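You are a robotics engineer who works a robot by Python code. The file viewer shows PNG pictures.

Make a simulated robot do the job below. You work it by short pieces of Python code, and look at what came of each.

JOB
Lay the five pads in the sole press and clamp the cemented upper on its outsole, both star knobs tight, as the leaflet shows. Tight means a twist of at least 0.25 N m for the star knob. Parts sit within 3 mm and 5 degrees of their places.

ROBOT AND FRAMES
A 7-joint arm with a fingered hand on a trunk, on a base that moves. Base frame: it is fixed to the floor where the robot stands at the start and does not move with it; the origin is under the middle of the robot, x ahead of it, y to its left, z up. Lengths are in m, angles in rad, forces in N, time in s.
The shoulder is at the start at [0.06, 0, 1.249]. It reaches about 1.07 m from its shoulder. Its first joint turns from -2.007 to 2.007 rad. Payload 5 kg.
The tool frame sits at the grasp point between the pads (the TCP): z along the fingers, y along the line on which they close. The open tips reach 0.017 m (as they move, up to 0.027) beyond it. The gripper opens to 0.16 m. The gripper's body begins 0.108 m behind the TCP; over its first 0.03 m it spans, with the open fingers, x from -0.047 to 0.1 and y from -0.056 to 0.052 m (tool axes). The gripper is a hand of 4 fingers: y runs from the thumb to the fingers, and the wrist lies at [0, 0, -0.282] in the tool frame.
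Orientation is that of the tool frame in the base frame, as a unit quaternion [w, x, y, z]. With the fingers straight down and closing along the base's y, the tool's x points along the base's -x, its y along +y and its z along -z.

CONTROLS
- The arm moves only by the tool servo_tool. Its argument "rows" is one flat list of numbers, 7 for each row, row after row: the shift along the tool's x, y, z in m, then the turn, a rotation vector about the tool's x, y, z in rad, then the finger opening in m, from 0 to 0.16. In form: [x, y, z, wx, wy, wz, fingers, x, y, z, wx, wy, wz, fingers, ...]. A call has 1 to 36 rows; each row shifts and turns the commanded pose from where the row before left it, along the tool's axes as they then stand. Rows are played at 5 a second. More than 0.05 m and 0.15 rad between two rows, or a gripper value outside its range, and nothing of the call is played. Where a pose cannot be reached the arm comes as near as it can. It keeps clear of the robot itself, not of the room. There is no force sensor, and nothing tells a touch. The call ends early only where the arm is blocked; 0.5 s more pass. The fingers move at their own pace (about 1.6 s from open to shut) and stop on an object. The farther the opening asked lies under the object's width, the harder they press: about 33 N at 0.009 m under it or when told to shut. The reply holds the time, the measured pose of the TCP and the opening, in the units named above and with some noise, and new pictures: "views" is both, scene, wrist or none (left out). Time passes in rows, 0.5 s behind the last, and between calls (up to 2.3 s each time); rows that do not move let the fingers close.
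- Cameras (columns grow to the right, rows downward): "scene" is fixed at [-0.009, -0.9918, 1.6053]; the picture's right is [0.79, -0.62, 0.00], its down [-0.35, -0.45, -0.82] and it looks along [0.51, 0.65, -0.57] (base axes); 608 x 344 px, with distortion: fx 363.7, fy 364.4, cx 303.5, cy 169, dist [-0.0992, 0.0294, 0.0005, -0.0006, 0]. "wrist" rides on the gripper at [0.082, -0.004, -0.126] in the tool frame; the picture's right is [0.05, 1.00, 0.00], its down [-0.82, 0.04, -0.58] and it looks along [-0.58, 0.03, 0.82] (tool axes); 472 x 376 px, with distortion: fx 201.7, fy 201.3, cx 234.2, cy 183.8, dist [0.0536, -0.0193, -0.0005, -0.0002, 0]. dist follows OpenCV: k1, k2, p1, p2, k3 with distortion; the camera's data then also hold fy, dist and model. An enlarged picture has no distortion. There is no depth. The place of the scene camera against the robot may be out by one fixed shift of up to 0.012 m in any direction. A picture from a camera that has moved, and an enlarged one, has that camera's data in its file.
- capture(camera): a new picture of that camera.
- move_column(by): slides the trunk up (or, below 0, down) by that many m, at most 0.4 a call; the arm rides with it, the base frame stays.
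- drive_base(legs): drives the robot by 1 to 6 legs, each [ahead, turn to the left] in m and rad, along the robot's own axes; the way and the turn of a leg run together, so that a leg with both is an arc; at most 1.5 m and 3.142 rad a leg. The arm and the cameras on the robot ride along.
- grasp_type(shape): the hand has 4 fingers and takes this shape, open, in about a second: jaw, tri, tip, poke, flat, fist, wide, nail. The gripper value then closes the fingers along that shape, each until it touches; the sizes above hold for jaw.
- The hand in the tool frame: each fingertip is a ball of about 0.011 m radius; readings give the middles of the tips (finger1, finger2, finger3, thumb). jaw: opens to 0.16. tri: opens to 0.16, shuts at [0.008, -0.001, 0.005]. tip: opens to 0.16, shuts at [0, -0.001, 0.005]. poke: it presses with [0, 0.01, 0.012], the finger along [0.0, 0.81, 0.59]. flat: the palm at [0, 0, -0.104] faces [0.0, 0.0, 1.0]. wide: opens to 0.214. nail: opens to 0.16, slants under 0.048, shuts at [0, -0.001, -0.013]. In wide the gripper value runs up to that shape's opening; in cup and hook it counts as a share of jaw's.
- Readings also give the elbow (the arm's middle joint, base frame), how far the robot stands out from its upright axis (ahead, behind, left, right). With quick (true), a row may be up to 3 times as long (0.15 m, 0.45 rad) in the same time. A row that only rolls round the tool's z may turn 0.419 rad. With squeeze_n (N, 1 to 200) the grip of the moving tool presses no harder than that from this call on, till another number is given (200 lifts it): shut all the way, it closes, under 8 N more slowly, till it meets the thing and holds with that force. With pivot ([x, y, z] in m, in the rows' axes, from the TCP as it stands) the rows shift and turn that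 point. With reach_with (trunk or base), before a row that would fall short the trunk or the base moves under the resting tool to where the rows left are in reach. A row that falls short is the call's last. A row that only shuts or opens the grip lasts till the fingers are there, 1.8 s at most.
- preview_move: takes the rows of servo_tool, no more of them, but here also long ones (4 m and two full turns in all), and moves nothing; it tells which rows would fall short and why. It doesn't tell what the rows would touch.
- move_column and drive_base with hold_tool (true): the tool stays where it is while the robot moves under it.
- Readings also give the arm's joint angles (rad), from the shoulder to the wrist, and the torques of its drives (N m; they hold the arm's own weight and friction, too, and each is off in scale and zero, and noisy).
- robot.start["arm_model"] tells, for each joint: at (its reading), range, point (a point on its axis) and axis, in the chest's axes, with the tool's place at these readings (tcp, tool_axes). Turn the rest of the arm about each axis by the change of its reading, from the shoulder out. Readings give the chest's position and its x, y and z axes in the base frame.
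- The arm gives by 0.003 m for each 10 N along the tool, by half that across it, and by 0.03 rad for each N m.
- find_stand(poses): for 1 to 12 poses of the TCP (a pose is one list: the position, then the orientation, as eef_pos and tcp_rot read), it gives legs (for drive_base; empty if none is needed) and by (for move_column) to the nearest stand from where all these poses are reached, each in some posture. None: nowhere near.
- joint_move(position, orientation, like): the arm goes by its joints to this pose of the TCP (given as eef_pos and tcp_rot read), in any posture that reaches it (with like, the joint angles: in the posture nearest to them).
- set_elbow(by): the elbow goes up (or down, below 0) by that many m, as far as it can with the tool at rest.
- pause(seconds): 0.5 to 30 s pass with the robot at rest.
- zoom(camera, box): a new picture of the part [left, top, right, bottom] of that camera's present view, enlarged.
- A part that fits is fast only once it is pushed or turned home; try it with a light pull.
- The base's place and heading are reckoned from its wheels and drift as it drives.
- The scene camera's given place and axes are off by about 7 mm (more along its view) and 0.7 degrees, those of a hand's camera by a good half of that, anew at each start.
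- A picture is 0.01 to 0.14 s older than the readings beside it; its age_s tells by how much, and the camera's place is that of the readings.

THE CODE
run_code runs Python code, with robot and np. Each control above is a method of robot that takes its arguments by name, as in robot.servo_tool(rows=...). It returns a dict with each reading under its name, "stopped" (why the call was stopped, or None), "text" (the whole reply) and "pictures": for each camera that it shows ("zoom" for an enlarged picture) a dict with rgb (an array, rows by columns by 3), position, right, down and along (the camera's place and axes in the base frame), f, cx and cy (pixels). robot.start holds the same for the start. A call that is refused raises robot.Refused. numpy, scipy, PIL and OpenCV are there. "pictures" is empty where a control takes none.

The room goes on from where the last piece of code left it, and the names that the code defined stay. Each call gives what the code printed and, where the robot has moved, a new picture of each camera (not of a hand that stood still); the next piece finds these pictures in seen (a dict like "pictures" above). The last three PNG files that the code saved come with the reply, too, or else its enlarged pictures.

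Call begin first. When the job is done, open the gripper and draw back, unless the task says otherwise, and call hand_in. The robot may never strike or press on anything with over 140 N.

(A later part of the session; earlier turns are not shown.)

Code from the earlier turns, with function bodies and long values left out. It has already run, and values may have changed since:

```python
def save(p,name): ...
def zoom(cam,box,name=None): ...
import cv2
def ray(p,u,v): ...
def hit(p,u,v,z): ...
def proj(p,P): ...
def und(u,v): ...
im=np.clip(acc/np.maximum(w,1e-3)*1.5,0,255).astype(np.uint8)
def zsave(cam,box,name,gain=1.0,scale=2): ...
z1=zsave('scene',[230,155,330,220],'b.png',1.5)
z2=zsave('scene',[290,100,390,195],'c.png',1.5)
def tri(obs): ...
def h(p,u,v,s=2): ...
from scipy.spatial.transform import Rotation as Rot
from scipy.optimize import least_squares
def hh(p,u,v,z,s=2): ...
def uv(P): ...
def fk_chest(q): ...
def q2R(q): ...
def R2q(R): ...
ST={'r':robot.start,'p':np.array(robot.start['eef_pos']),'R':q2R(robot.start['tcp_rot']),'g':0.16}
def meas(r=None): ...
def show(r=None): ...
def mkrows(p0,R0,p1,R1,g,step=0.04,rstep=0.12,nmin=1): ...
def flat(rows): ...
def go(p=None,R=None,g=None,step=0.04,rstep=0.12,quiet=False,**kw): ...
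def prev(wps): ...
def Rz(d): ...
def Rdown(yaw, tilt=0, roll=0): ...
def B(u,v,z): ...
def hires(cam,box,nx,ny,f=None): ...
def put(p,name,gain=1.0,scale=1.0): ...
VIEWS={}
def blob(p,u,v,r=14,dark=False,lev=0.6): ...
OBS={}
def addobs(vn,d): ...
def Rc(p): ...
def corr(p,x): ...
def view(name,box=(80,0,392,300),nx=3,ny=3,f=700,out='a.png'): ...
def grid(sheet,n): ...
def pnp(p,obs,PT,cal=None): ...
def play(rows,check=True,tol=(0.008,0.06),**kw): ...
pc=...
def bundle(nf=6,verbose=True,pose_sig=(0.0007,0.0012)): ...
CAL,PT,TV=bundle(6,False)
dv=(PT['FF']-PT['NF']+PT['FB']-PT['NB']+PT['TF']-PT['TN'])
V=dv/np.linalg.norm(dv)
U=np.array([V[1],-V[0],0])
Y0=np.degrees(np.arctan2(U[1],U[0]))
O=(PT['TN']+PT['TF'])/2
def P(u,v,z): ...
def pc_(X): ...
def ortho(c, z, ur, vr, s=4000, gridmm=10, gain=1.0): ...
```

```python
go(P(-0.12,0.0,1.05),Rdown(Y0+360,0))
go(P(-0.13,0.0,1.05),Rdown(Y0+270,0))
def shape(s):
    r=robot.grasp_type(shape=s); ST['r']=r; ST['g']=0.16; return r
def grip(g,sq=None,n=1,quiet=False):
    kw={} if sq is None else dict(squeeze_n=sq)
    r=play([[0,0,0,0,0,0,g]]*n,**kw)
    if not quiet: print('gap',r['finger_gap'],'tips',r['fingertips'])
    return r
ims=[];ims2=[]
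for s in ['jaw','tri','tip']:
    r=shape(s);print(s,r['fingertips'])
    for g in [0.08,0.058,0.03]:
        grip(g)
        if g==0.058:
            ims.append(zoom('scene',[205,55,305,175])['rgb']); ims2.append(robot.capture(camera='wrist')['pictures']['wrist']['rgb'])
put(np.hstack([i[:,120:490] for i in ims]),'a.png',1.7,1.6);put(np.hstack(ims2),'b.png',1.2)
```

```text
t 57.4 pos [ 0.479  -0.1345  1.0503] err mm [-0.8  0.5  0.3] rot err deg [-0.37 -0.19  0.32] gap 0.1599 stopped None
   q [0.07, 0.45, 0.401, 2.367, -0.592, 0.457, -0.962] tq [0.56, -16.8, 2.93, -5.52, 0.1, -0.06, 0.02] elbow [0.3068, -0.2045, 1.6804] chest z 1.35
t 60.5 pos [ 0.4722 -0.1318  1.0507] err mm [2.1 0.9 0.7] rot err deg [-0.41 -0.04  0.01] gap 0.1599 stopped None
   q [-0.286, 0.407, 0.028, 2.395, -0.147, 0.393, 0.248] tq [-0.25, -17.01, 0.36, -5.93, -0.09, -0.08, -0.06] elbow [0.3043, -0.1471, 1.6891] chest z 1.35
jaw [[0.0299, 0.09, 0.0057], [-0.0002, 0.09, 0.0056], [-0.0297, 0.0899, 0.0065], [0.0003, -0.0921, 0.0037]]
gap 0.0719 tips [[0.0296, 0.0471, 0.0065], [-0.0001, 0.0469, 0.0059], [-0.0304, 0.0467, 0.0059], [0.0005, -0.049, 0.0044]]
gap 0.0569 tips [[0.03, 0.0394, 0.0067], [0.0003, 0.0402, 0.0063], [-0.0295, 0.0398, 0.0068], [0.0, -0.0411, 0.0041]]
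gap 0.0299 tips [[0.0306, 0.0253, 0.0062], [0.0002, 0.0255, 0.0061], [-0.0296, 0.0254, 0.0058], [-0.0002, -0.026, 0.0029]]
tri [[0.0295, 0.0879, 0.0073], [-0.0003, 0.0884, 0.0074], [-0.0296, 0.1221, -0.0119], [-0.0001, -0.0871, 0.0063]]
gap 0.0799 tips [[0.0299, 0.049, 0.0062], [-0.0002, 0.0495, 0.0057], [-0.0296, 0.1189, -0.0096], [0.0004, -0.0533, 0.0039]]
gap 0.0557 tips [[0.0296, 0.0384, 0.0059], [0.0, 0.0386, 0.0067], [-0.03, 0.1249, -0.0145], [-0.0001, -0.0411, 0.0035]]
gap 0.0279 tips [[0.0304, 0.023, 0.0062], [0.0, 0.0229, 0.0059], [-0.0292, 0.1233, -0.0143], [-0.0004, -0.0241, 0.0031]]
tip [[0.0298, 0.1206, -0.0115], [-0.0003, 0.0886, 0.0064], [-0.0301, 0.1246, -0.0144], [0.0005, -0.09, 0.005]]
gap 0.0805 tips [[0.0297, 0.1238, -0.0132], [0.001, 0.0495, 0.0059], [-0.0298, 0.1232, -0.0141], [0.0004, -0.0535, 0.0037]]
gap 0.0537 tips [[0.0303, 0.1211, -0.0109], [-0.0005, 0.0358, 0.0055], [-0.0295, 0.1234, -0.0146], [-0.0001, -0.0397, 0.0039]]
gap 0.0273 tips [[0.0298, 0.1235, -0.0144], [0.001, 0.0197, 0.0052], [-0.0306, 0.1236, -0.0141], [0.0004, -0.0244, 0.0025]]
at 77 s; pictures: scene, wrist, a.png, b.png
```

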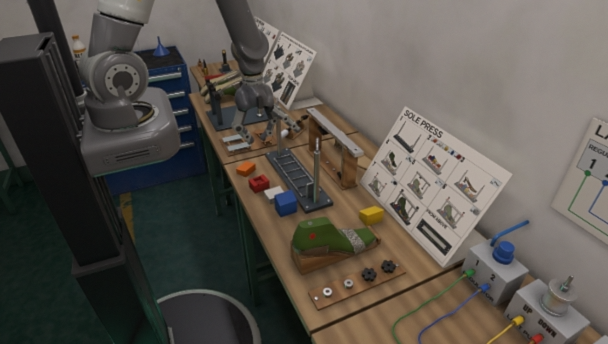

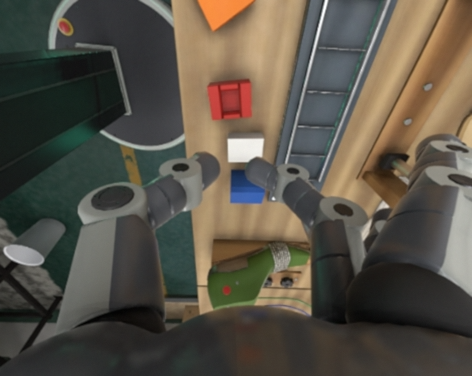

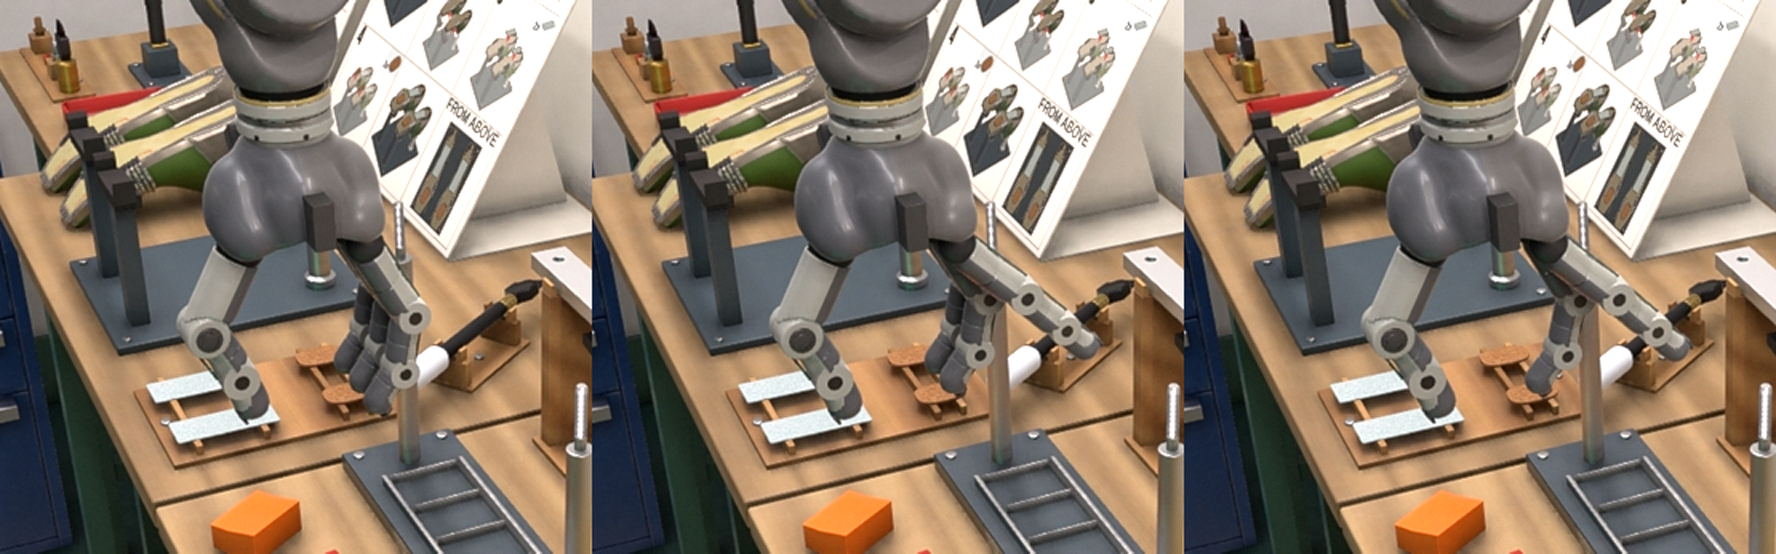

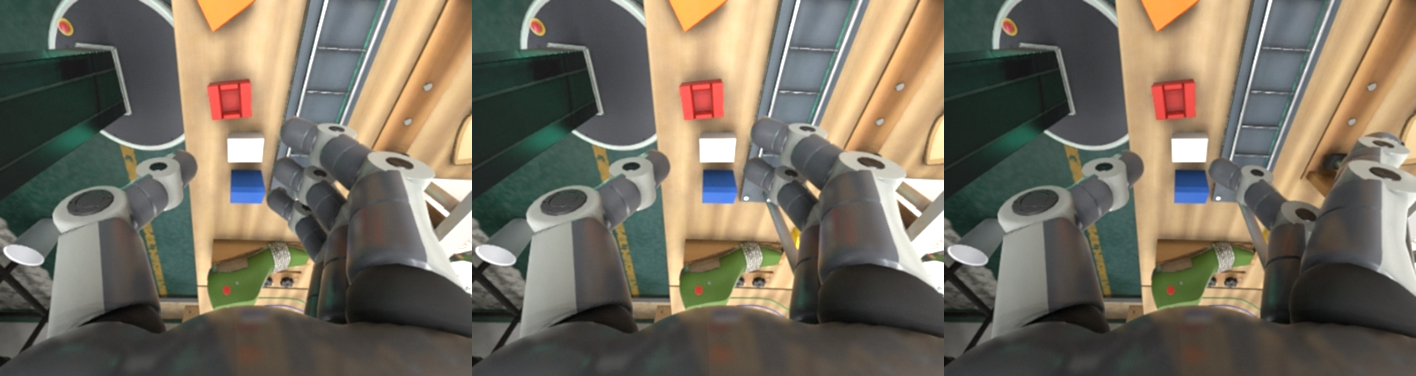

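```python
go(P(-0.13,0.0,1.15),Rdown(Y0+270,0))
grip(0.07,n=2)
sc=hires('scene',(225,85,385,235),2,3,f=2200)
sheet=[];so={}
c0=sc
# coarse shift from odometry: use hand-picked matches from earlier zooms
def mv(p,u,v,q):
    d=ray(*h(p,u,v)); return proj(q,np.array(p['position'])+d)[0]
for k,(p_,u,v) in dict(NF=(z1,899,550),NB=(z1,1126,480),FB=(z2,220,358),FF=(z2,88,390),S1=(z2,560,504),S2=(z2,514,455),HN=(z2,722,361),HF=(z2,405,78),TN=(z2,442,281)).items():
    u,v=mv(p_,u,v,sc)
    if k!='TN': u,v=blob(sc,u,v,r=12,dark=k[0]=='H',lev=0.35 if k[0]=='H' else 0.6)
    so[k]=(u,v)
    t=cv2.getRectSubPix(sc['rgb'],(30,30),(float(u),float(v)));t=cv2.resize(t,(150,150),interpolation=cv2.INTER_CUBIC);cv2.drawMarker(t,(75,75),(255,0,0),cv2.MARKER_CROSS,8);sheet.append(t)
put(grid(sheet,9),'a.png',1.4)
s=least_squares(lambda x:np.r_[np.concatenate([proj(corr(sc,x),PT[k])[0]-o for k,o in so.items()])/0.5,x[:3]/0.012],np.zeros(6),x_scale=0.001)
SCAL=s.x;print(s.x[:3]*1000,np.degrees(s.x[3:]),np.round(s.fun*0.5,2))
put(sc,'b.png',1.4)
```

```text
t 77.8 pos [ 0.4697 -0.1329  1.1494] err mm [-0.4 -0.2 -0.6] rot err deg [-0.27 -0.21  0.17] gap 0.0306 stopped None
   q [-0.267, 0.141, 0.044, 2.374, -0.206, 0.723, 0.129] tq [-0.47, -14.3, 0.62, -8.81, -0.07, 0.09, 0.01] elbow [0.211, -0.1536, 1.7258] chest z 1.35
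gap 0.0695 tips [[0.0303, 0.124, -0.0149], [0.0008, 0.0453, 0.0064], [-0.0298, 0.124, -0.0149], [0.0001, -0.0474, 0.0038]]
[ -3.5644  -2.8063 -16.965 ] [-0.0847 -0.3467 -0.1393] [ 0.91 -0.11 -0.02  1.11 -0.23  0.32  0.29 -0.59 -0.2  -0.1  -0.1  -0.13 -0.76  0.23  0.24 -0.1  -0.11 -0.64 -0.15 -0.12 -0.71]
at 79 s; pictures: scene, wrist, a.png, b.png
```

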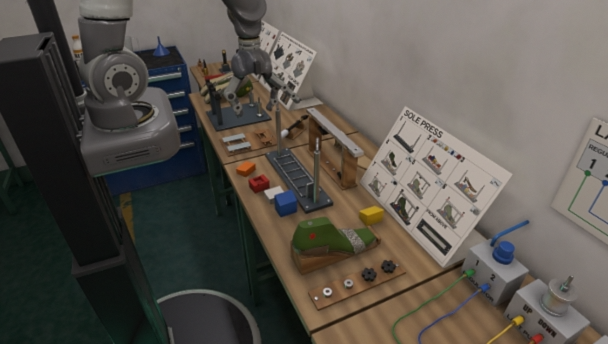

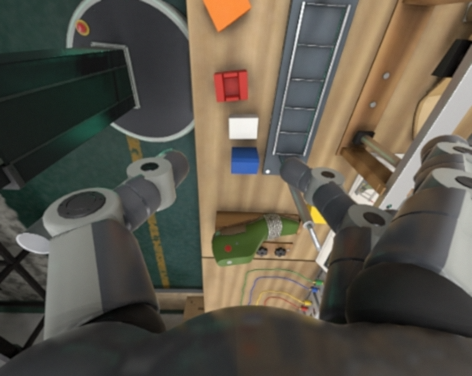

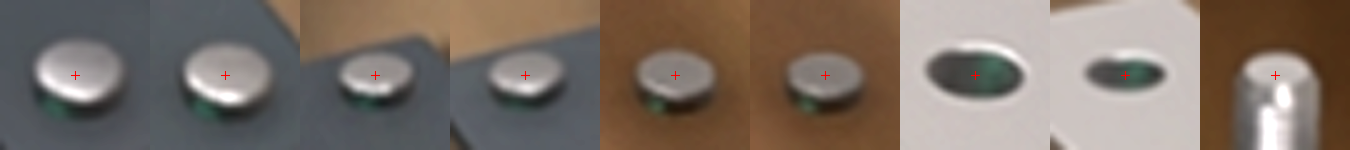

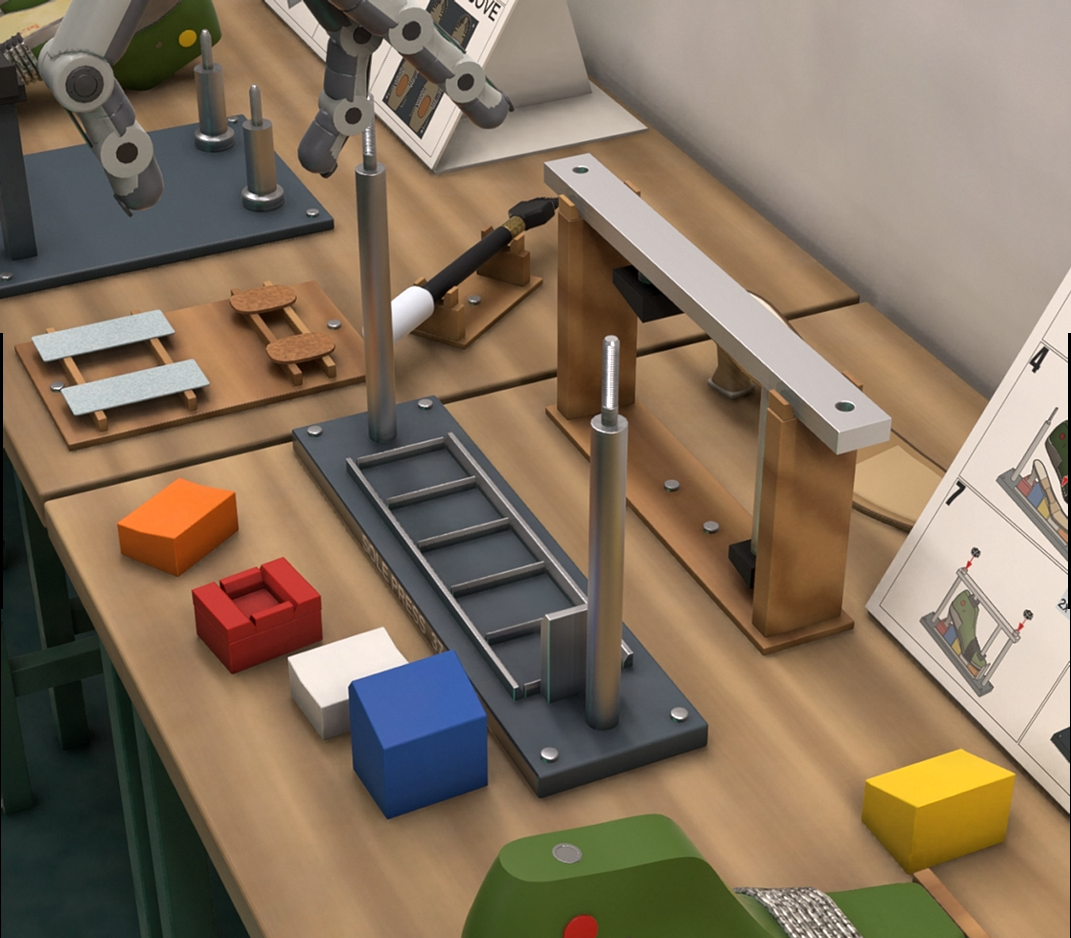

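```python
def sview(box,nx=1,ny=1,f=2200): return corr(hires('scene',box,nx,ny,f),SCAL)
def plane_img(c,org,ex,ey,xr,yr,s=4000,gridmm=10,gain=1.0,lab=20):
    W=int((xr[1]-xr[0])*s);H=int((yr[1]-yr[0])*s)
    pts=[(0,0),(W,0),(W,H),(0,H)]
    src=proj(c,[org+ex*(xr[0]+x/s)+ey*(yr[0]+y/s) for x,y in pts])
    im=cv2.warpPerspective(c['rgb'],cv2.getPerspectiveTransform(np.float32(src),np.float32(pts)),(W,H),flags=cv2.INTER_CUBIC)
    im=np.clip(im*float(gain),0,255).astype(np.uint8)
    xs=np.arange(np.ceil(xr[0]*1000/gridmm)*gridmm,xr[1]*1000,gridmm);ys=np.arange(np.ceil(yr[0]*1000/gridmm)*gridmm,yr[1]*1000,gridmm)
    for x in xs:
        X=int(round((x/1000-xr[0])*s))
        if x%lab==0: cv2.putText(im,'%d'%x,(X-12,12),0,0.38,(255,0,255),1)
        for y in ys: cv2.circle(im,(X,int(round((y/1000-yr[0])*s))),1,(0,255,255),-1)
    for y in ys:
        if y%lab==0: cv2.putText(im,'%d'%y,(0,int(round((y/1000-yr[0])*s))+4),0,0.38,(255,0,255),1)
    return im
hs=sview((200,0,320,130),2,2)
p,R=meas()
a=plane_img(hs,p,R[:,1],R[:,2],(-0.12,0.15),(-0.25,0.04),gain=1.5)
for t in ST['r']['fingertips']:
    # project the ball onto x=0 plane through the camera
    X=p+R@np.array(t);d=X-hs['position'];k=-(R[:,0]@(hs['position']-p))/(R[:,0]@d);Y=R.T@(hs['position']+k*d-p)
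    cv2.circle(a,(int((Y[1]+0.12)*4000),int((Y[2]+0.25)*4000)),44,(255,0,0),1)
put(a,'a.png')
w=corr(hires('wrist',(0,80,472,330),4,2,600),CAL)
put(plane_img(w,p+R[:,0]*0.012,R[:,1],R[:,2],(-0.12,0.15),(-0.12,0.04),gain=1.3),'b.png')
```

```text
at 79 s; pictures: a.png, b.png
```

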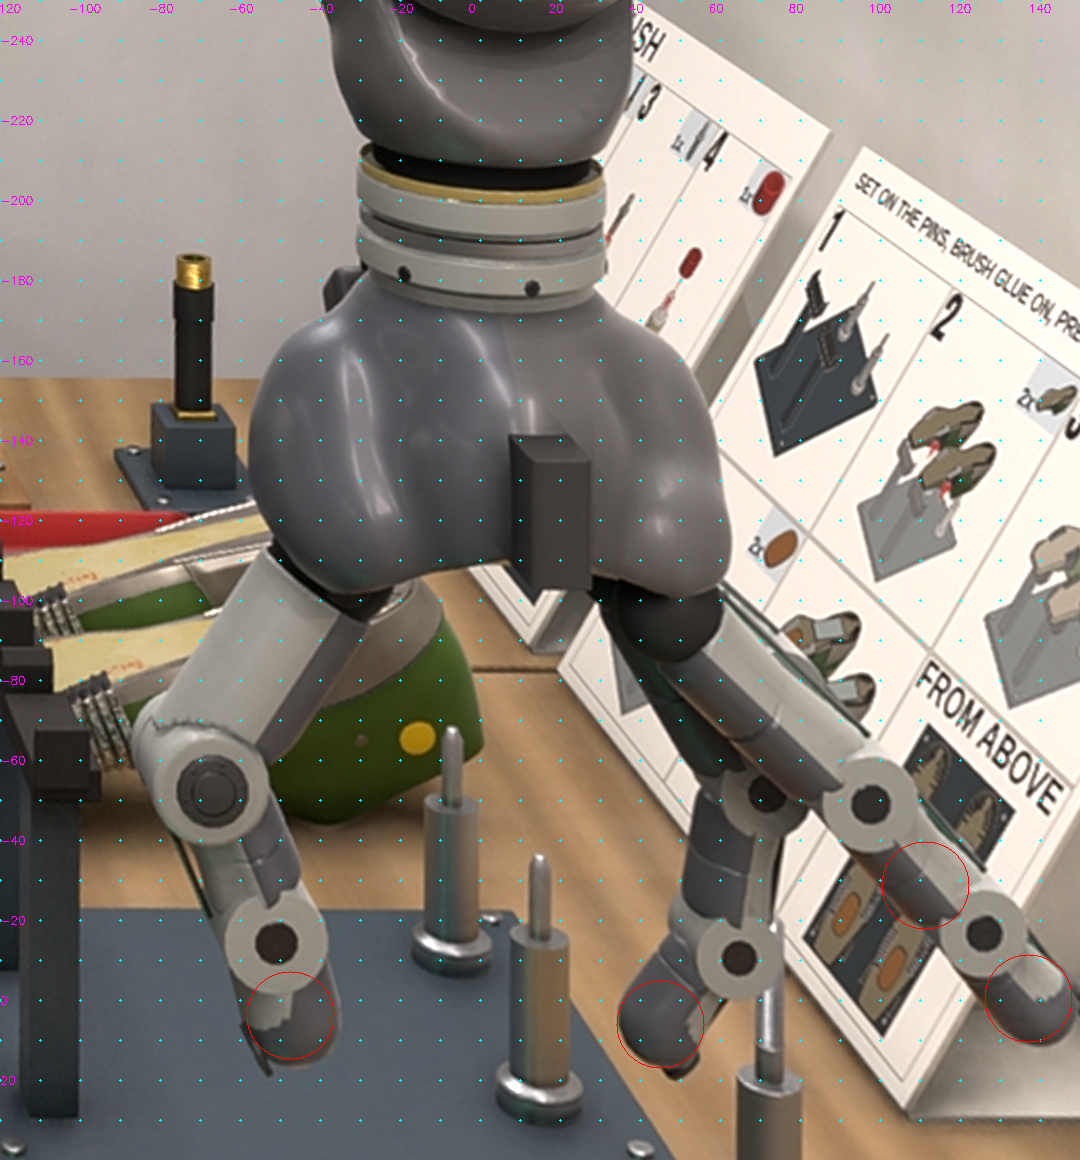

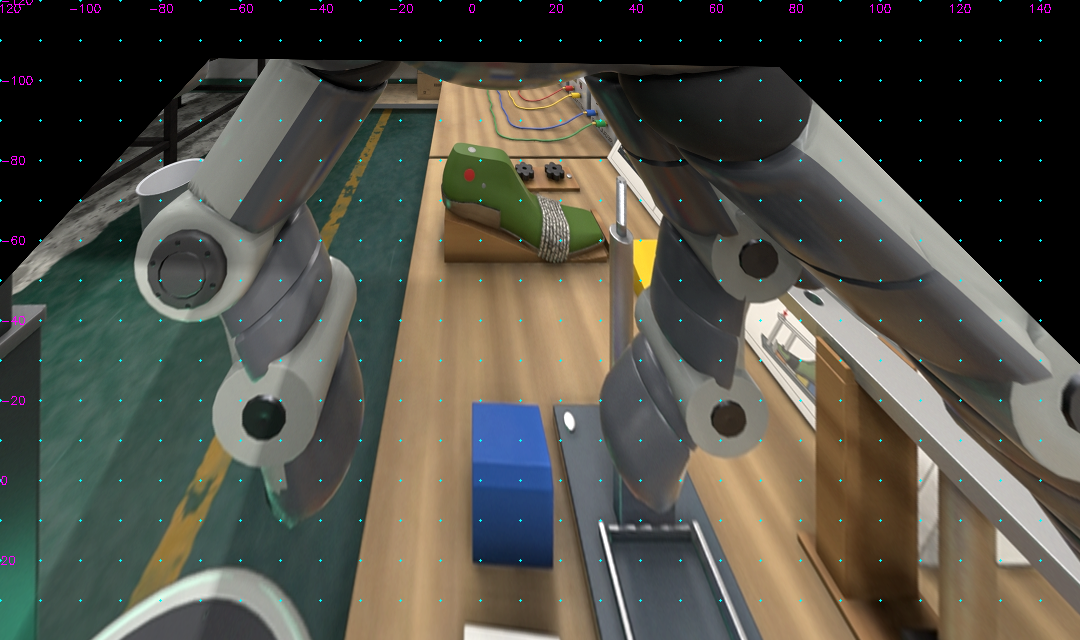

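```python
SC=corr(sc,SCAL)
def T(*obs):
    X,e=tri([((TV[a] if isinstance(a,str) else a),u,v) for a,u,v in obs]); return np.round(pc_(X)*1000,1),np.round(e*1000,1)
print('blue bottom fn',T(('v14',222,365),('v15',197,260),(SC,390,817)))
print('blue bottom fh',T(('v14',327,366),('v15',317,293),('v13',626,826)))
print('blue top fh',T(('v14',260,431),('v15',252,350),('v13',630,930),(SC,353,679)))
print('red bottom fn',T(('v14',574,294),('v15',593,296),(SC,234,672)))
print('plate corner FF',T(('v13',928,6),('v12',1021,201),('v3',263,428),(SC,292,431)))
print('toe stop top',T(('v3',800,411),('v2',601,281),(SC,546,616)))
print('shoulder N',T(('v2',575,140),('v4',593,821),('v7',300,768)))
print('yellow top f,n',T(('v4',693,840),('v7',506,806),('v9',720,657),(SC,916,807)))
print('yellow top b,n',T(('v4',766,843),('v7',577,809),('v9',797,660),(SC,1015,773)))
print('yellow top f,h',T(('v4',691,782),('v7',507,748),('v9',715,596),(SC,865,779)))
print('yellow top b,h',T(('v4',769,785),('v9',801,600),(SC,960,750)))
print('leaflet low L',T(('v7',640,570),(SC,866,607)))
print('stand base',T(('v3',808,137),('v2',384,298),(SC,765,650)))
print('stand base',T(('v3',281,113),('v2',397,707),(SC,545,408)))
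print('bridge corner',T(('v2',260,144),(SC,838,432)),T(('v2',181,141),(SC,890,419)),T(('v2',303,875),(SC,545,162)))
print('pillar top',T(('v2',284,255),(SC,780,403)))
```

```text
blue bottom fn (array([-125.2, -162.9,  849.8]), array([0.4, 0.4, 0.7]))
blue bottom fh (array([-127.2, -119.1,  850.2]), array([0.3, 0.3, 0.1]))
blue top fh (array([-128.4, -123.9,  913. ]), array([1. , 0.8, 3. , 1.8]))
red bottom fn (array([-159.2,  -16.3,  850.3]), array([0.8, 0.5, 0.5]))
plate corner FF (array([-49.4, 187.5, 863.4]), array([0.7, 0.5, 0.8, 0.9]))
toe stop top (array([ -19.5, -128.7,  921.5]), array([1.7, 1.8, 0.6]))
shoulder N (array([   0.1, -155.1, 1051.1]), array([0.3, 0.3, 0.5]))
yellow top f,n (array([  93.2, -309.9,  893.9]), array([0.7, 0.5, 0.7, 0.4]))
yellow top b,n (array([ 150.3, -310.3,  894.5]), array([0.5, 0.8, 0.3, 0.1]))
yellow top f,h (array([  90.6, -267.7,  876.8]), array([1.7, 2.5, 2.8, 2.1]))
yellow top b,h (array([ 149.9, -268.4,  877.3]), array([1.1, 1.8, 1. ]))
leaflet low L (array([ 189.6, -117.8,  853.4]), array([0.1, 0.1]))
stand base (array([ 116.1, -127.5,  853.2]), array([0.6, 1. , 0.7]))
stand base (array([115.6, 158. , 852.7]), array([0.5, 0.6, 0.1]))
bridge corner (array([ 129.3, -160.1, 1013.2]), array([0.5, 0.5])) (array([ 161.2, -159.8, 1012.5]), array([0.1, 0.1])) (array([ 133.4,  191.9, 1011.5]), array([2., 2.]))
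pillar top (array([ 121.6, -118.8, 1010.3]), array([1.5, 1.5]))
at 79 s; pictures: none, as the robot has not moved
```

```python
def seg(a,b,r,n=5): return [list(np.array(a)+(np.array(b)-np.array(a))*t)+[r] for t in np.linspace(0,1,n)]
def hand_pts(shape_,gap):
    ty=-(gap/2+0.0125);fy=gap/2+0.0105;L={}
    k=np.interp(gap,[0,0.07,0.16],[-0.058,-0.071,-0.090]);dj=np.interp(gap,[0,0.07,0.16],[-0.026,-0.054,-0.092])
    L['thumb']=seg((0,-0.04,-0.108),(0,k,-0.056),0.016)+seg((0,k,-0.056),(0,dj,-0.017),0.013)+[[0,ty,0.004,0.012]]
    k=np.interp(gap,[0,0.07,0.16],[0.055,0.069,0.085]);dj=np.interp(gap,[0,0.07,0.16],[0.03,0.062,0.09])
    for x,nm in [(0.03,'f1'),(0,'f2'),(-0.03,'f3')]:
        if (shape_ in('tip','nail') and x!=0) or (shape_=='tri' and x<0): L[nm]=seg((x,0.04,-0.108),(x,0.124,-0.015),0.013,9)
        else: L[nm]=seg((x,0.04,-0.108),(x,k,-0.056),0.013)+seg((x,k,-0.056),(x,dj,-0.016),0.012)+[[x,fy,0.006,0.011]]
    L['palm']=[[x,y,z,0.02] for x in np.linspace(-0.028,0.028,4) for y in np.linspace(-0.036,0.033,5) for z in (-0.125,-0.147)]+[[-0.053,0,z,0.01] for z in (-0.115,-0.13,-0.142)]
    L['cam']=[[x,y,z,0.006] for x in (0.06,0.075,0.095) for y in (-0.02,-0.004,0.012) for z in (-0.114,-0.128,-0.142)]
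    L['wrist']=seg((0,0,-0.17),(0,0,-0.21),0.033)+seg((0,0,-0.235),(0,0,-0.30),0.045)
    return {k:np.array(v,float) for k,v in L.items()}
def sbox(X,lo,hi):
    lo=np.array(lo);hi=np.array(hi);q=np.abs(X-(lo+hi)/2)-(hi-lo)/2
    return np.linalg.norm(np.maximum(q,0),axis=1)+np.minimum(q.max(1),0)
def scyl(X,u,v,r,z0,z1):
    q=np.c_[np.hypot(X[:,0]-u,X[:,1]-v)-r,np.abs(X[:,2]-(z0+z1)/2)-(z1-z0)/2]
    return np.linalg.norm(np.maximum(q,0),axis=1)+np.minimum(q.max(1),0)
def sleaf(X):
    a=np.radians(27);Y=X-np.array([0.187,0,0.85]);Z=np.c_[Y[:,0]*np.cos(a)-Y[:,2]*np.sin(a),Y[:,1],Y[:,0]*np.sin(a)+Y[:,2]*np.cos(a)]
    return sbox(Z,(0,-0.55,0),(0.1,-0.115,0.36))
ENV={'table':lambda X:sbox(X,(-0.2,-1,0.8),(0.42,1,0.85)),'plate':lambda X:sbox(X,(-0.049,-0.182,0.85),(0.049,0.188,0.864)),
'rails':lambda X:np.minimum(sbox(X,(0.031,-0.123,0.86),(0.036,0.128,0.873)),sbox(X,(-0.036,-0.123,0.86),(-0.031,0.128,0.873))),
'stop':lambda X:sbox(X,(-0.02,-0.13,0.86),(0.02,-0.121,0.922)),
'postN':lambda X:np.minimum(scyl(X,0,-0.1552,0.009,0.85,1.051),scyl(X,0,-0.1552,0.004,0.85,1.098)),
'postF':lambda X:np.minimum(scyl(X,0,0.1552,0.009,0.85,1.051),scyl(X,0,0.1552,0.004,0.85,1.098)),
'pillarN':lambda X:sbox(X,(0.12,-0.121,0.85),(0.171,-0.103,1.011)),'pillarF':lambda X:sbox(X,(0.12,0.133,0.85),(0.171,0.152,1.011)),
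'bridge':lambda X:np.minimum(sbox(X,(0.129,-0.161,0.998),(0.162,0.191,1.014)),np.minimum(sbox(X,(0.128,-0.095,0.86),(0.163,-0.06,1.0)),sbox(X,(0.125,0.045,0.95),(0.165,0.095,1.0)))),
'leaflet':sleaf,'wall':lambda X:0.43-X[:,0],
'shoe':lambda X:np.minimum(sbox(X,(-0.15,-0.415,0.85),(-0.03,-0.335,0.995)),sbox(X,(-0.15,-0.415,0.85),(0.10,-0.335,0.925))),
'blue':lambda X:sbox(X,(-0.128,-0.163,0.85),(-0.068,-0.117,0.914)),'red':lambda X:sbox(X,(-0.166,-0.017,0.85),(-0.102,0.036,0.88)),
'orange':lambda X:sbox(X,(-0.182,0.084,0.85),(-0.11,0.153,0.877)),'yellow':lambda X:sbox(X,(0.092,-0.311,0.85),(0.151,-0.266,0.895))}
def clear(wps,shape_,gap,skip=(),lim=0.02,n=12,start=True):
    L=hand_pts(shape_,gap);best={}
    wps=([(ST['p'],ST['R'])] if start else [wps[0]])+list(wps)
    for i in range(len(wps)-1):
        (p0,R0),(p1,R1)=wps[i],wps[i+1];rv=Rot.from_matrix(R0.T@R1).as_rotvec()
        for t in np.linspace(0,1,n):
            p=p0+(p1-p0)*t;R=R0@Rot.from_rotvec(rv*t).as_matrix()
            for hn,A in L.items():
                X=pc_(p+A[:,:3]@R.T)
                for en,f in ENV.items():
                    if en in skip: continue
                    d=(f(X)-A[:,3]).min()
                    if d<best.get(en,(9,))[0]: best[en]=(d,hn,i,round(t,2))
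    print('clear:',{k:(round(v[0]*1000,1),)+v[1:] for k,v in best.items() if v[0]<lim})
PIN=np.array([0,-0.002,0.0048])
def pinch(X,R): return X-R@PIN,R
Rw=Rdown(Y0+90+3.5,-20)
pickW=pinch(P(-0.106,-0.0669,0.8665),Rw); placeW=pinch(P(0,-0.0466,0.8845),Rdown(Y0+90,-20))
up=lambda w,d:(w[0]+np.array([0,0,d]),w[1])
clear([up(pickW,0.1),pickW],'tip',0.068,start=False)
clear([up(placeW,0.1),placeW],'tip',0.068,start=False)
prev([(P(-0.15,0,1.15),Rdown(Y0+180,0)),(P(-0.15,-0.03,1.12),Rw),up(pickW,0.1),pickW])
prev([(P(-0.15,0,1.15),Rdown(Y0+360,0)),(P(-0.15,-0.03,1.12),Rw),up(pickW,0.1),pickW])
```

```text
clear: {'table': (np.float64(4.4), 'f2', 1, np.float64(1.0)), 'plate': (np.float64(1.0), 'thumb', 1, np.float64(1.0)), 'rails': (np.float64(10.9), 'thumb', 1, np.float64(1.0))}
clear: {'plate': (np.float64(8.4), 'f2', 1, np.float64(1.0)), 'rails': (np.float64(2.9), 'thumb', 1, np.float64(1.0)), 'red': (np.float64(-0.2), 'f3', 1, np.float64(1.0))}
every row is in reach
fingertips at the last pose, as now bent (base frame): [[0.352, -0.204, 0.895], [0.434, -0.196, 0.865], [0.361, -0.149, 0.874], [0.526, -0.211, 0.867]]
every row is in reach
fingertips at the last pose, as now bent (base frame): [[0.352, -0.204, 0.895], [0.434, -0.197, 0.865], [0.361, -0.149, 0.874], [0.526, -0.211, 0.867]]
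at 79 s; pictures: scene, wrist
```

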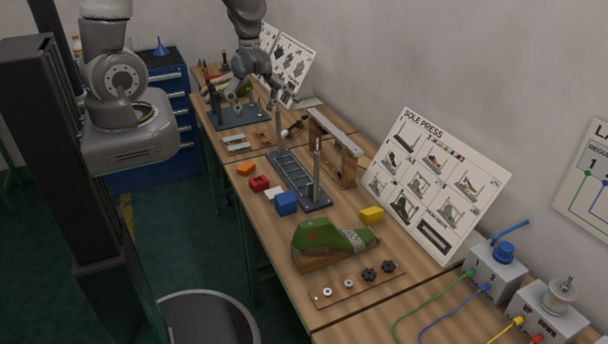

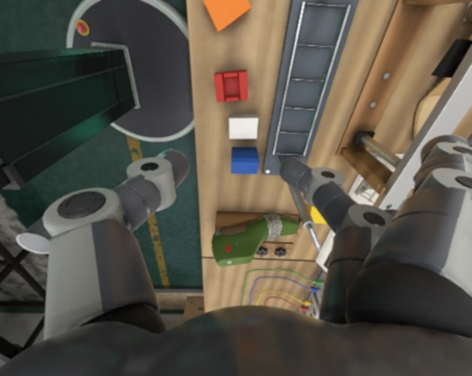

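```python
def clear(wps,shape_,gap,skip=(),lim=0.02,n=12,start=True):
    L=hand_pts(shape_,gap);best={}
    wps=([(ST['p'],ST['R'])] if start else [wps[0]])+list(wps)
    for i in range(len(wps)-1):
        (p0,R0),(p1,R1)=wps[i],wps[i+1];rv=Rot.from_matrix(R0.T@R1).as_rotvec()
        for t in np.linspace(0,1,n):
            p=p0+(p1-p0)*t;R=R0@Rot.from_rotvec(rv*t).as_matrix()
            for hn,A in L.items():
                X=pc_(p+A[:,:3]@R.T)
                for en,f in ENV.items():
                    if en in skip: continue
                    d=float((f(X)-A[:,3]).min())
                    if d<best.get(en,(9,))[0]: best[en]=(d,hn,i,round(float(t),2))
    print('clear:',{k:(round(v[0]*1000,1),)+v[1:] for k,v in best.items() if v[0]<lim})
    return min(v[0] for v in best.values())
def path(wps,shape_,gap,skip=(),need=0.008,step=0.04,rstep=0.12):
    if clear(wps,shape_,gap,skip)<need: raise RuntimeError('too near')
    for w in wps: go(*w,step=step,rstep=rstep,quiet=True)
    show()
def aim(p,R,step=0.01,rstep=0.06,tol=0.0008,rtol=0.005,it=2):
    go(p,R,step=step,rstep=rstep,quiet=True)
    for i in range(it):
        pm,Rm=meas();e=pm-p;er=Rot.from_matrix(Rm@R.T).as_rotvec()
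        if np.linalg.norm(e)<tol and np.linalg.norm(er)<rtol: break
        go(p-e,Rot.from_rotvec(-er).as_matrix()@R,quiet=True); ST['p'],ST['R']=np.array(p),R
    show()
pickR=pinch(P(-0.134,0.0093,0.871),Rdown(Y0+90+8,15)); placeR=pinch(P(0,0.1012,0.8865),Rdown(Y0+90,15))
clear([up(pickR,0.1),pickR,up(pickR,0.05),up(placeR,0.035),placeR],'tip',0.072,skip=['red'],start=False)
path([(P(-0.15,0,1.15),Rdown(Y0+180,0)),(P(-0.15,0.0,1.15),pickR[1]),up(pickR,0.1)],'tip',0.07)
aim(*up(pickR,0.04),step=0.02)
```

```text
clear: {'table': (8.8, 'f2', 1, 1.0), 'plate': (10.3, 'f2', 4, 1.0), 'rails': (5.7, 'thumb', 4, 1.0), 'postF': (14.9, 'palm', 3, 1.0), 'orange': (13.8, 'f1', 4, 1.0)}
clear: {}
t 86.8 pos [ 0.4658 -0.1222  0.9749] err mm [-0.4  1.6 -0.7] rot err deg [-0.11  0.07  0.02] gap 0.07 stopped None
   q [-0.073, 0.651, 0.058, 2.379, 1.002, 0.295, 1.976] tq [0.34, -19.06, 1.07, -2.94, 0.06, 0.51, -0.01] elbow [0.3758, -0.1982, 1.6324] chest z 1.3501
t 89.1 pos [ 0.4649 -0.1236  0.916 ] err mm [-1.3  0.2  0.4] rot err deg [ 0.03 -0.26 -0.02] gap 0.07 stopped None
   q [0.206, 0.871, 0.321, 2.323, 1.21, 0.023, 1.78] tq [0.31, -19.73, 4.15, -1.13, -0.09, 0.63, -0.03] elbow [0.4091, -0.2829, 1.5699] chest z 1.3493
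at 89 s; pictures: scene, wrist
```

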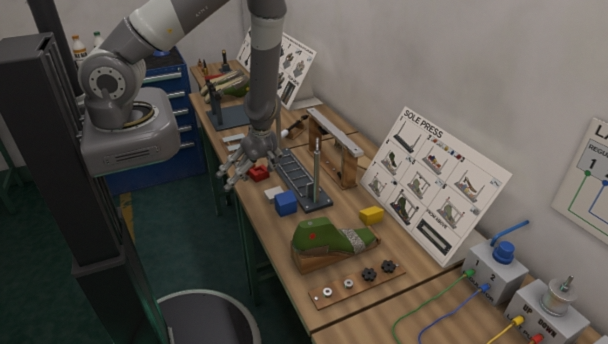

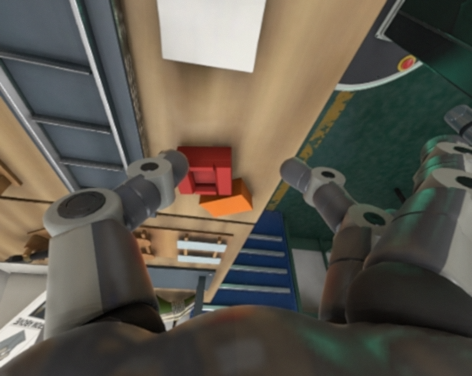

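```python
def wview(box=(100,20,372,290),nx=2,ny=2,f=800): return corr(hires('wrist',box,nx,ny,f),CAL)
def draw(c,polys,img=None,col=(0,255,255),gain=1.0):
    a=np.clip(c['rgb']*float(gain),0,255).astype(np.uint8).copy() if img is None else img
    for pl in polys:
        pl=np.array(pl,float)
        if (((pl-c['position'])@c['along'])<0.02).any(): continue
        cv2.polylines(a,[np.round(proj(c,pl)*16).astype(np.int32)],False,col,1,cv2.LINE_AA,4)
    return a
def rect(u,v,z,ang,du=0.029,dv=0.02225):
    c,s=np.cos(np.radians(ang)),np.sin(np.radians(ang))
    zs=z if np.ndim(z) else (z,z)
    return [P(u+a*c-b*s,v+a*s+b*c,zs[int(b>0)]) for a,b in [(-du,-dv),(du,-dv),(du,dv),(-du,dv),(-du,-dv)]]
DIV=[0.1259,0.0766,0.0273,-0.0220,-0.0713,-0.1206]
PRESS=[[P(-0.029,v,0.871),P(0.029,v,0.871)] for v in DIV]+[[P(u,-0.122,0.873),P(u,0.128,0.873)] for u in(-0.034,0.034)]
pads=[rect(-0.134,0.0093,0.88,8),rect(-0.106,-0.0669,(0.8716,0.8742),3.5),rect(-0.1464,0.119,(0.876,0.8716),33.2)]
w=wview((0,0,372,290),3,2,600);put(draw(w,PRESS+pads),'a.png')
s=sview((215,135,315,215));put(draw(s,PRESS+pads,gain=1.4),'b.png',scale=1.5)
print(ST['r']['text'])
```

```text
time_s: 89.1
eef_pos: [0.4649, -0.1236, 0.916]
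tcp_rot: [0.098, -0.671, 0.73, 0.087]
finger_gap: 0.07
shape: tip
fingertips: [[0.0303, 0.124, -0.0149], [0.0008, 0.0453, 0.0064], [-0.0298, 0.124, -0.0149], [0.0001, -0.0474, 0.0038]]
joint angles: [0.206, 0.871, 0.321, 2.323, 1.21, 0.023, 1.78]
joint torques: [0.31, -19.73, 4.15, -1.13, -0.09, 0.63, -0.03]
elbow: [0.4091, -0.2829, 1.5699]
joints allow a turn about the tool's z of: [2.793, -6.283]
trunk travel left (down, up): [-0.958, 0.032]
robot x, y, heading: [0.0528, -0.1446, -0.23]
stands out: [0.49, 0.302, 0.345, 0.345]
chest position: [0.0551, -0.1466, 1.3493]
chest axes: [[0.9732, -0.2301, -0.0001], [0.2301, 0.9732, 0.0006], [-0.0001, -0.0006, 1.0]]
at 89 s; pictures: a.png, b.png
```

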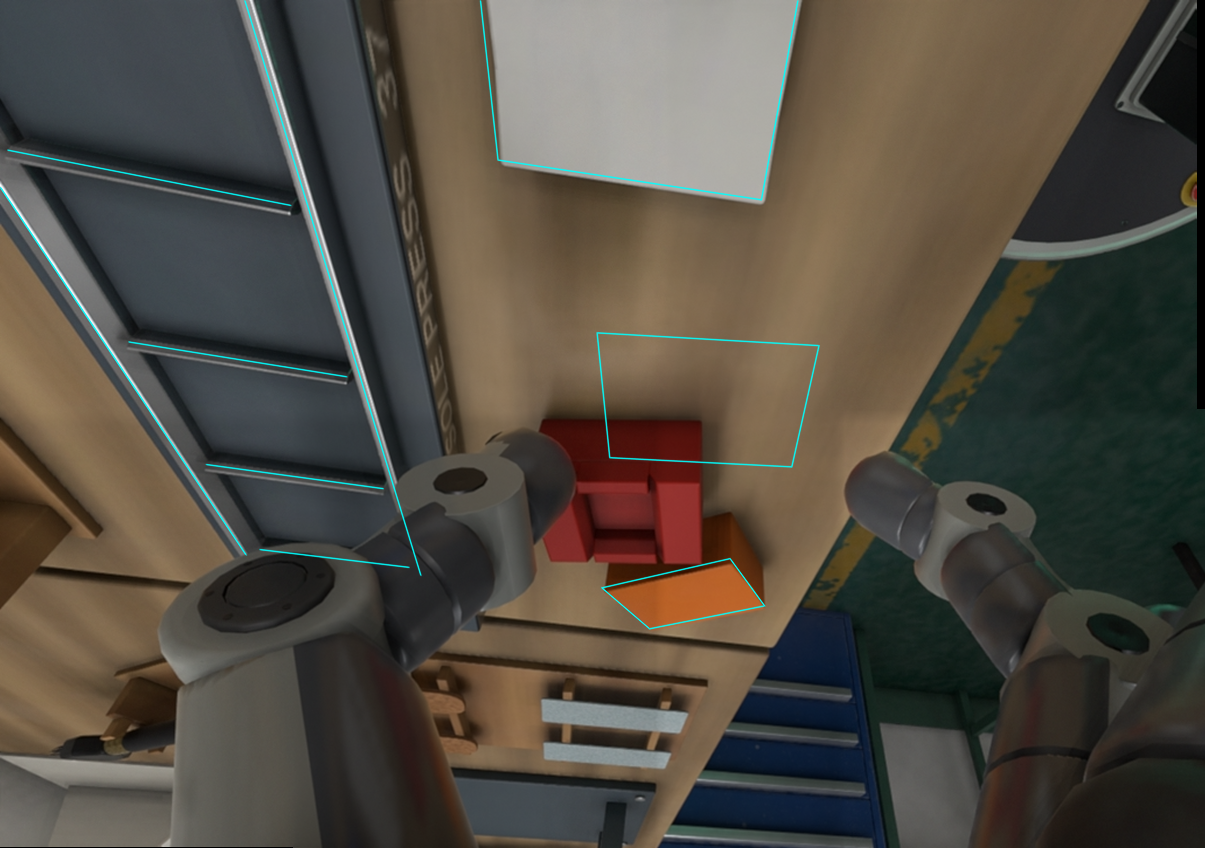

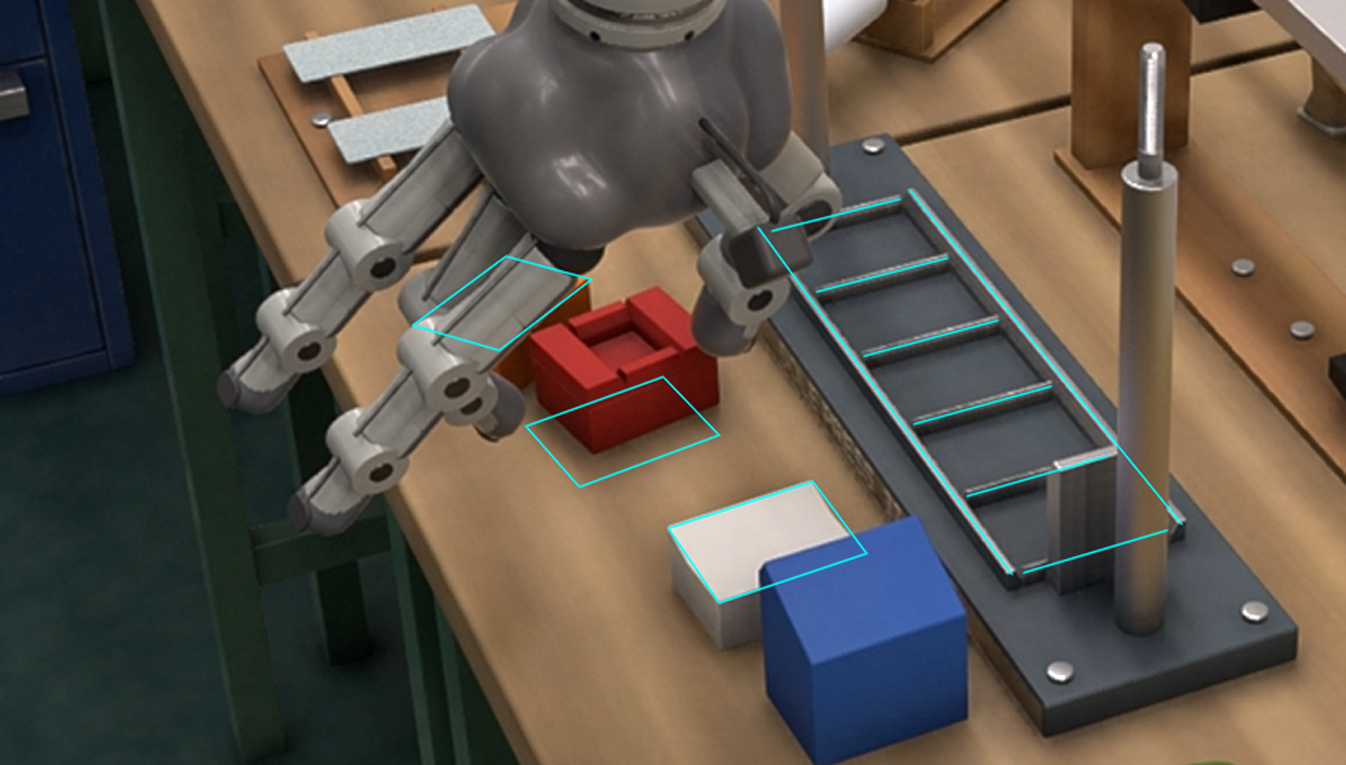

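```python
r=robot.move_column(by=0.025); ST['r']=r; ST['p'],ST['R']=meas(r); show()
for i in range(10):
    go(ST['p']+np.array([0,0,0.01]),step=0.005,quiet=True); r=ST['r']; print(r['time_s'],r['joint angles'],np.round((meas()[0]-ST['p'])*1000,1),r['chest position'])
```

```text
t 90.1 pos [ 0.466  -0.1224  0.9416] err mm [0. 0. 0.] rot err deg [0. 0. 0.] gap 0.07 stopped None
   q [0.197, 0.869, 0.316, 2.323, 1.309, 0.03, 1.681] tq [-0.58, -21.25, 2.91, -1.52, -0.02, 0.64, 0.1] elbow [0.4076, -0.2806, 1.595] chest z 1.3751
91.0 [0.126, 0.822, 0.246, 2.335, 1.283, 0.103, 1.705] [ 0.6  0.4 -0.3] [0.0556, -0.1439, 1.3751]
91.9 [0.08, 0.777, 0.204, 2.351, 1.208, 0.15, 1.78] [ 0.1 -0.7 -0.3] [0.0548, -0.1451, 1.3734]
92.6 [0.038, 0.742, 0.164, 2.361, 1.175, 0.192, 1.812] [-0.3  1.   0.8] [0.0548, -0.1447, 1.3735]
93.4 [-0.003, 0.707, 0.122, 2.372, 1.133, 0.232, 1.847] [-1.4  1.  -0.8] [0.0547, -0.1447, 1.3735]
94.2 [-0.044, 0.674, 0.08, 2.379, 1.087, 0.272, 1.887] [-0.1 -0.3  0.8] [0.055, -0.1448, 1.3735]
94.8 [-0.077, 0.644, 0.047, 2.386, 1.047, 0.304, 1.92] [ 0.2 -0.6  0.2] [0.055, -0.145, 1.3724]
95.7 [-0.108, 0.611, 0.014, 2.396, 1.005, 0.337, 1.955] [-0.9 -0.4 -0.5] [0.0552, -0.1451, 1.3724]
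96.5 [-0.136, 0.583, -0.014, 2.403, 0.969, 0.365, 1.988] [-0.9 -0.1 -1.2] [0.0554, -0.1452, 1.3724]
97.2 [-0.166, 0.552, -0.044, 2.41, 0.925, 0.393, 2.023] [-0.1  0.2 -0.4] [0.0552, -0.145, 1.3724]
97.9 [-0.192, 0.522, -0.072, 2.416, 0.883, 0.421, 2.058] [-1.  -0.3 -0.5] [0.0552, -0.1452, 1.3724]
at 98 s; pictures: scene, wrist
```

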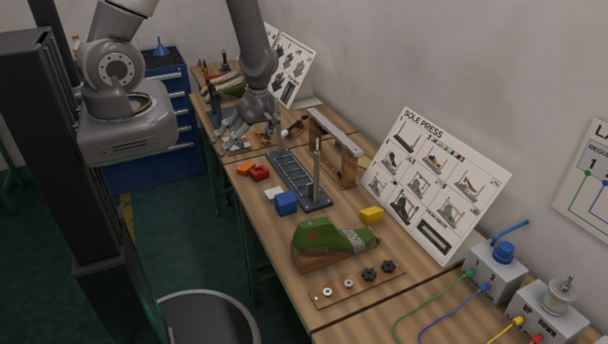

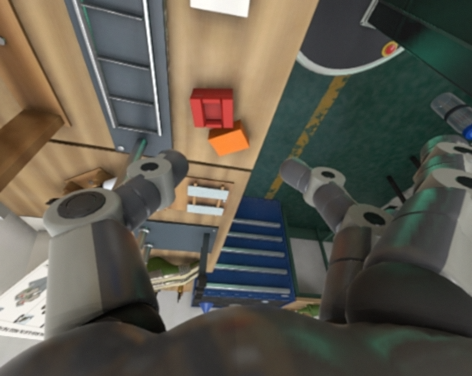

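```python
go(P(-0.12,0.07,1.04),Rdown(Y0+90,-15),step=0.02,rstep=0.06)
r=robot.move_column(by=-0.24,hold_tool=True); ST['r']=r; show(); ST['p'],ST['R']=meas(r)
robot.pause(seconds=1)
w=wview((100,20,372,290),2,2,800)
put(ortho(w,0.880,(-0.20,0.05),(-0.10,0.19),s=5000,gain=1.2),'a.png')
```

```text
t 100.3 pos [ 0.4941 -0.0649  1.0382] err mm [-1.3  1.8 -1.8] rot err deg [ 0.12  0.09 -0.04] gap 0.07 stopped None
   q [-1.342, 0.834, -0.824, 2.169, 0.485, 0.721, 3.005] tq [0.03, -19.21, -8.29, -4.57, -0.36, 0.0, -0.03] elbow [0.2742, 0.1011, 1.6114] chest z 1.3727
t 104.3 pos [ 0.495  -0.0668  1.0396] err mm [-0.4 -0.1 -0.4] rot err deg [ 0.12 -0.06  0.07] gap 0.07 stopped None
   q [-1.815, 0.494, -1.435, 2.075, -0.091, 1.309, 3.002] tq [0.55, -10.5, -6.86, -9.28, -0.36, -0.04, -0.07] elbow [0.1529, 0.0296, 1.4732] chest z 1.135
at 105 s; pictures: scene, wrist, a.png
```

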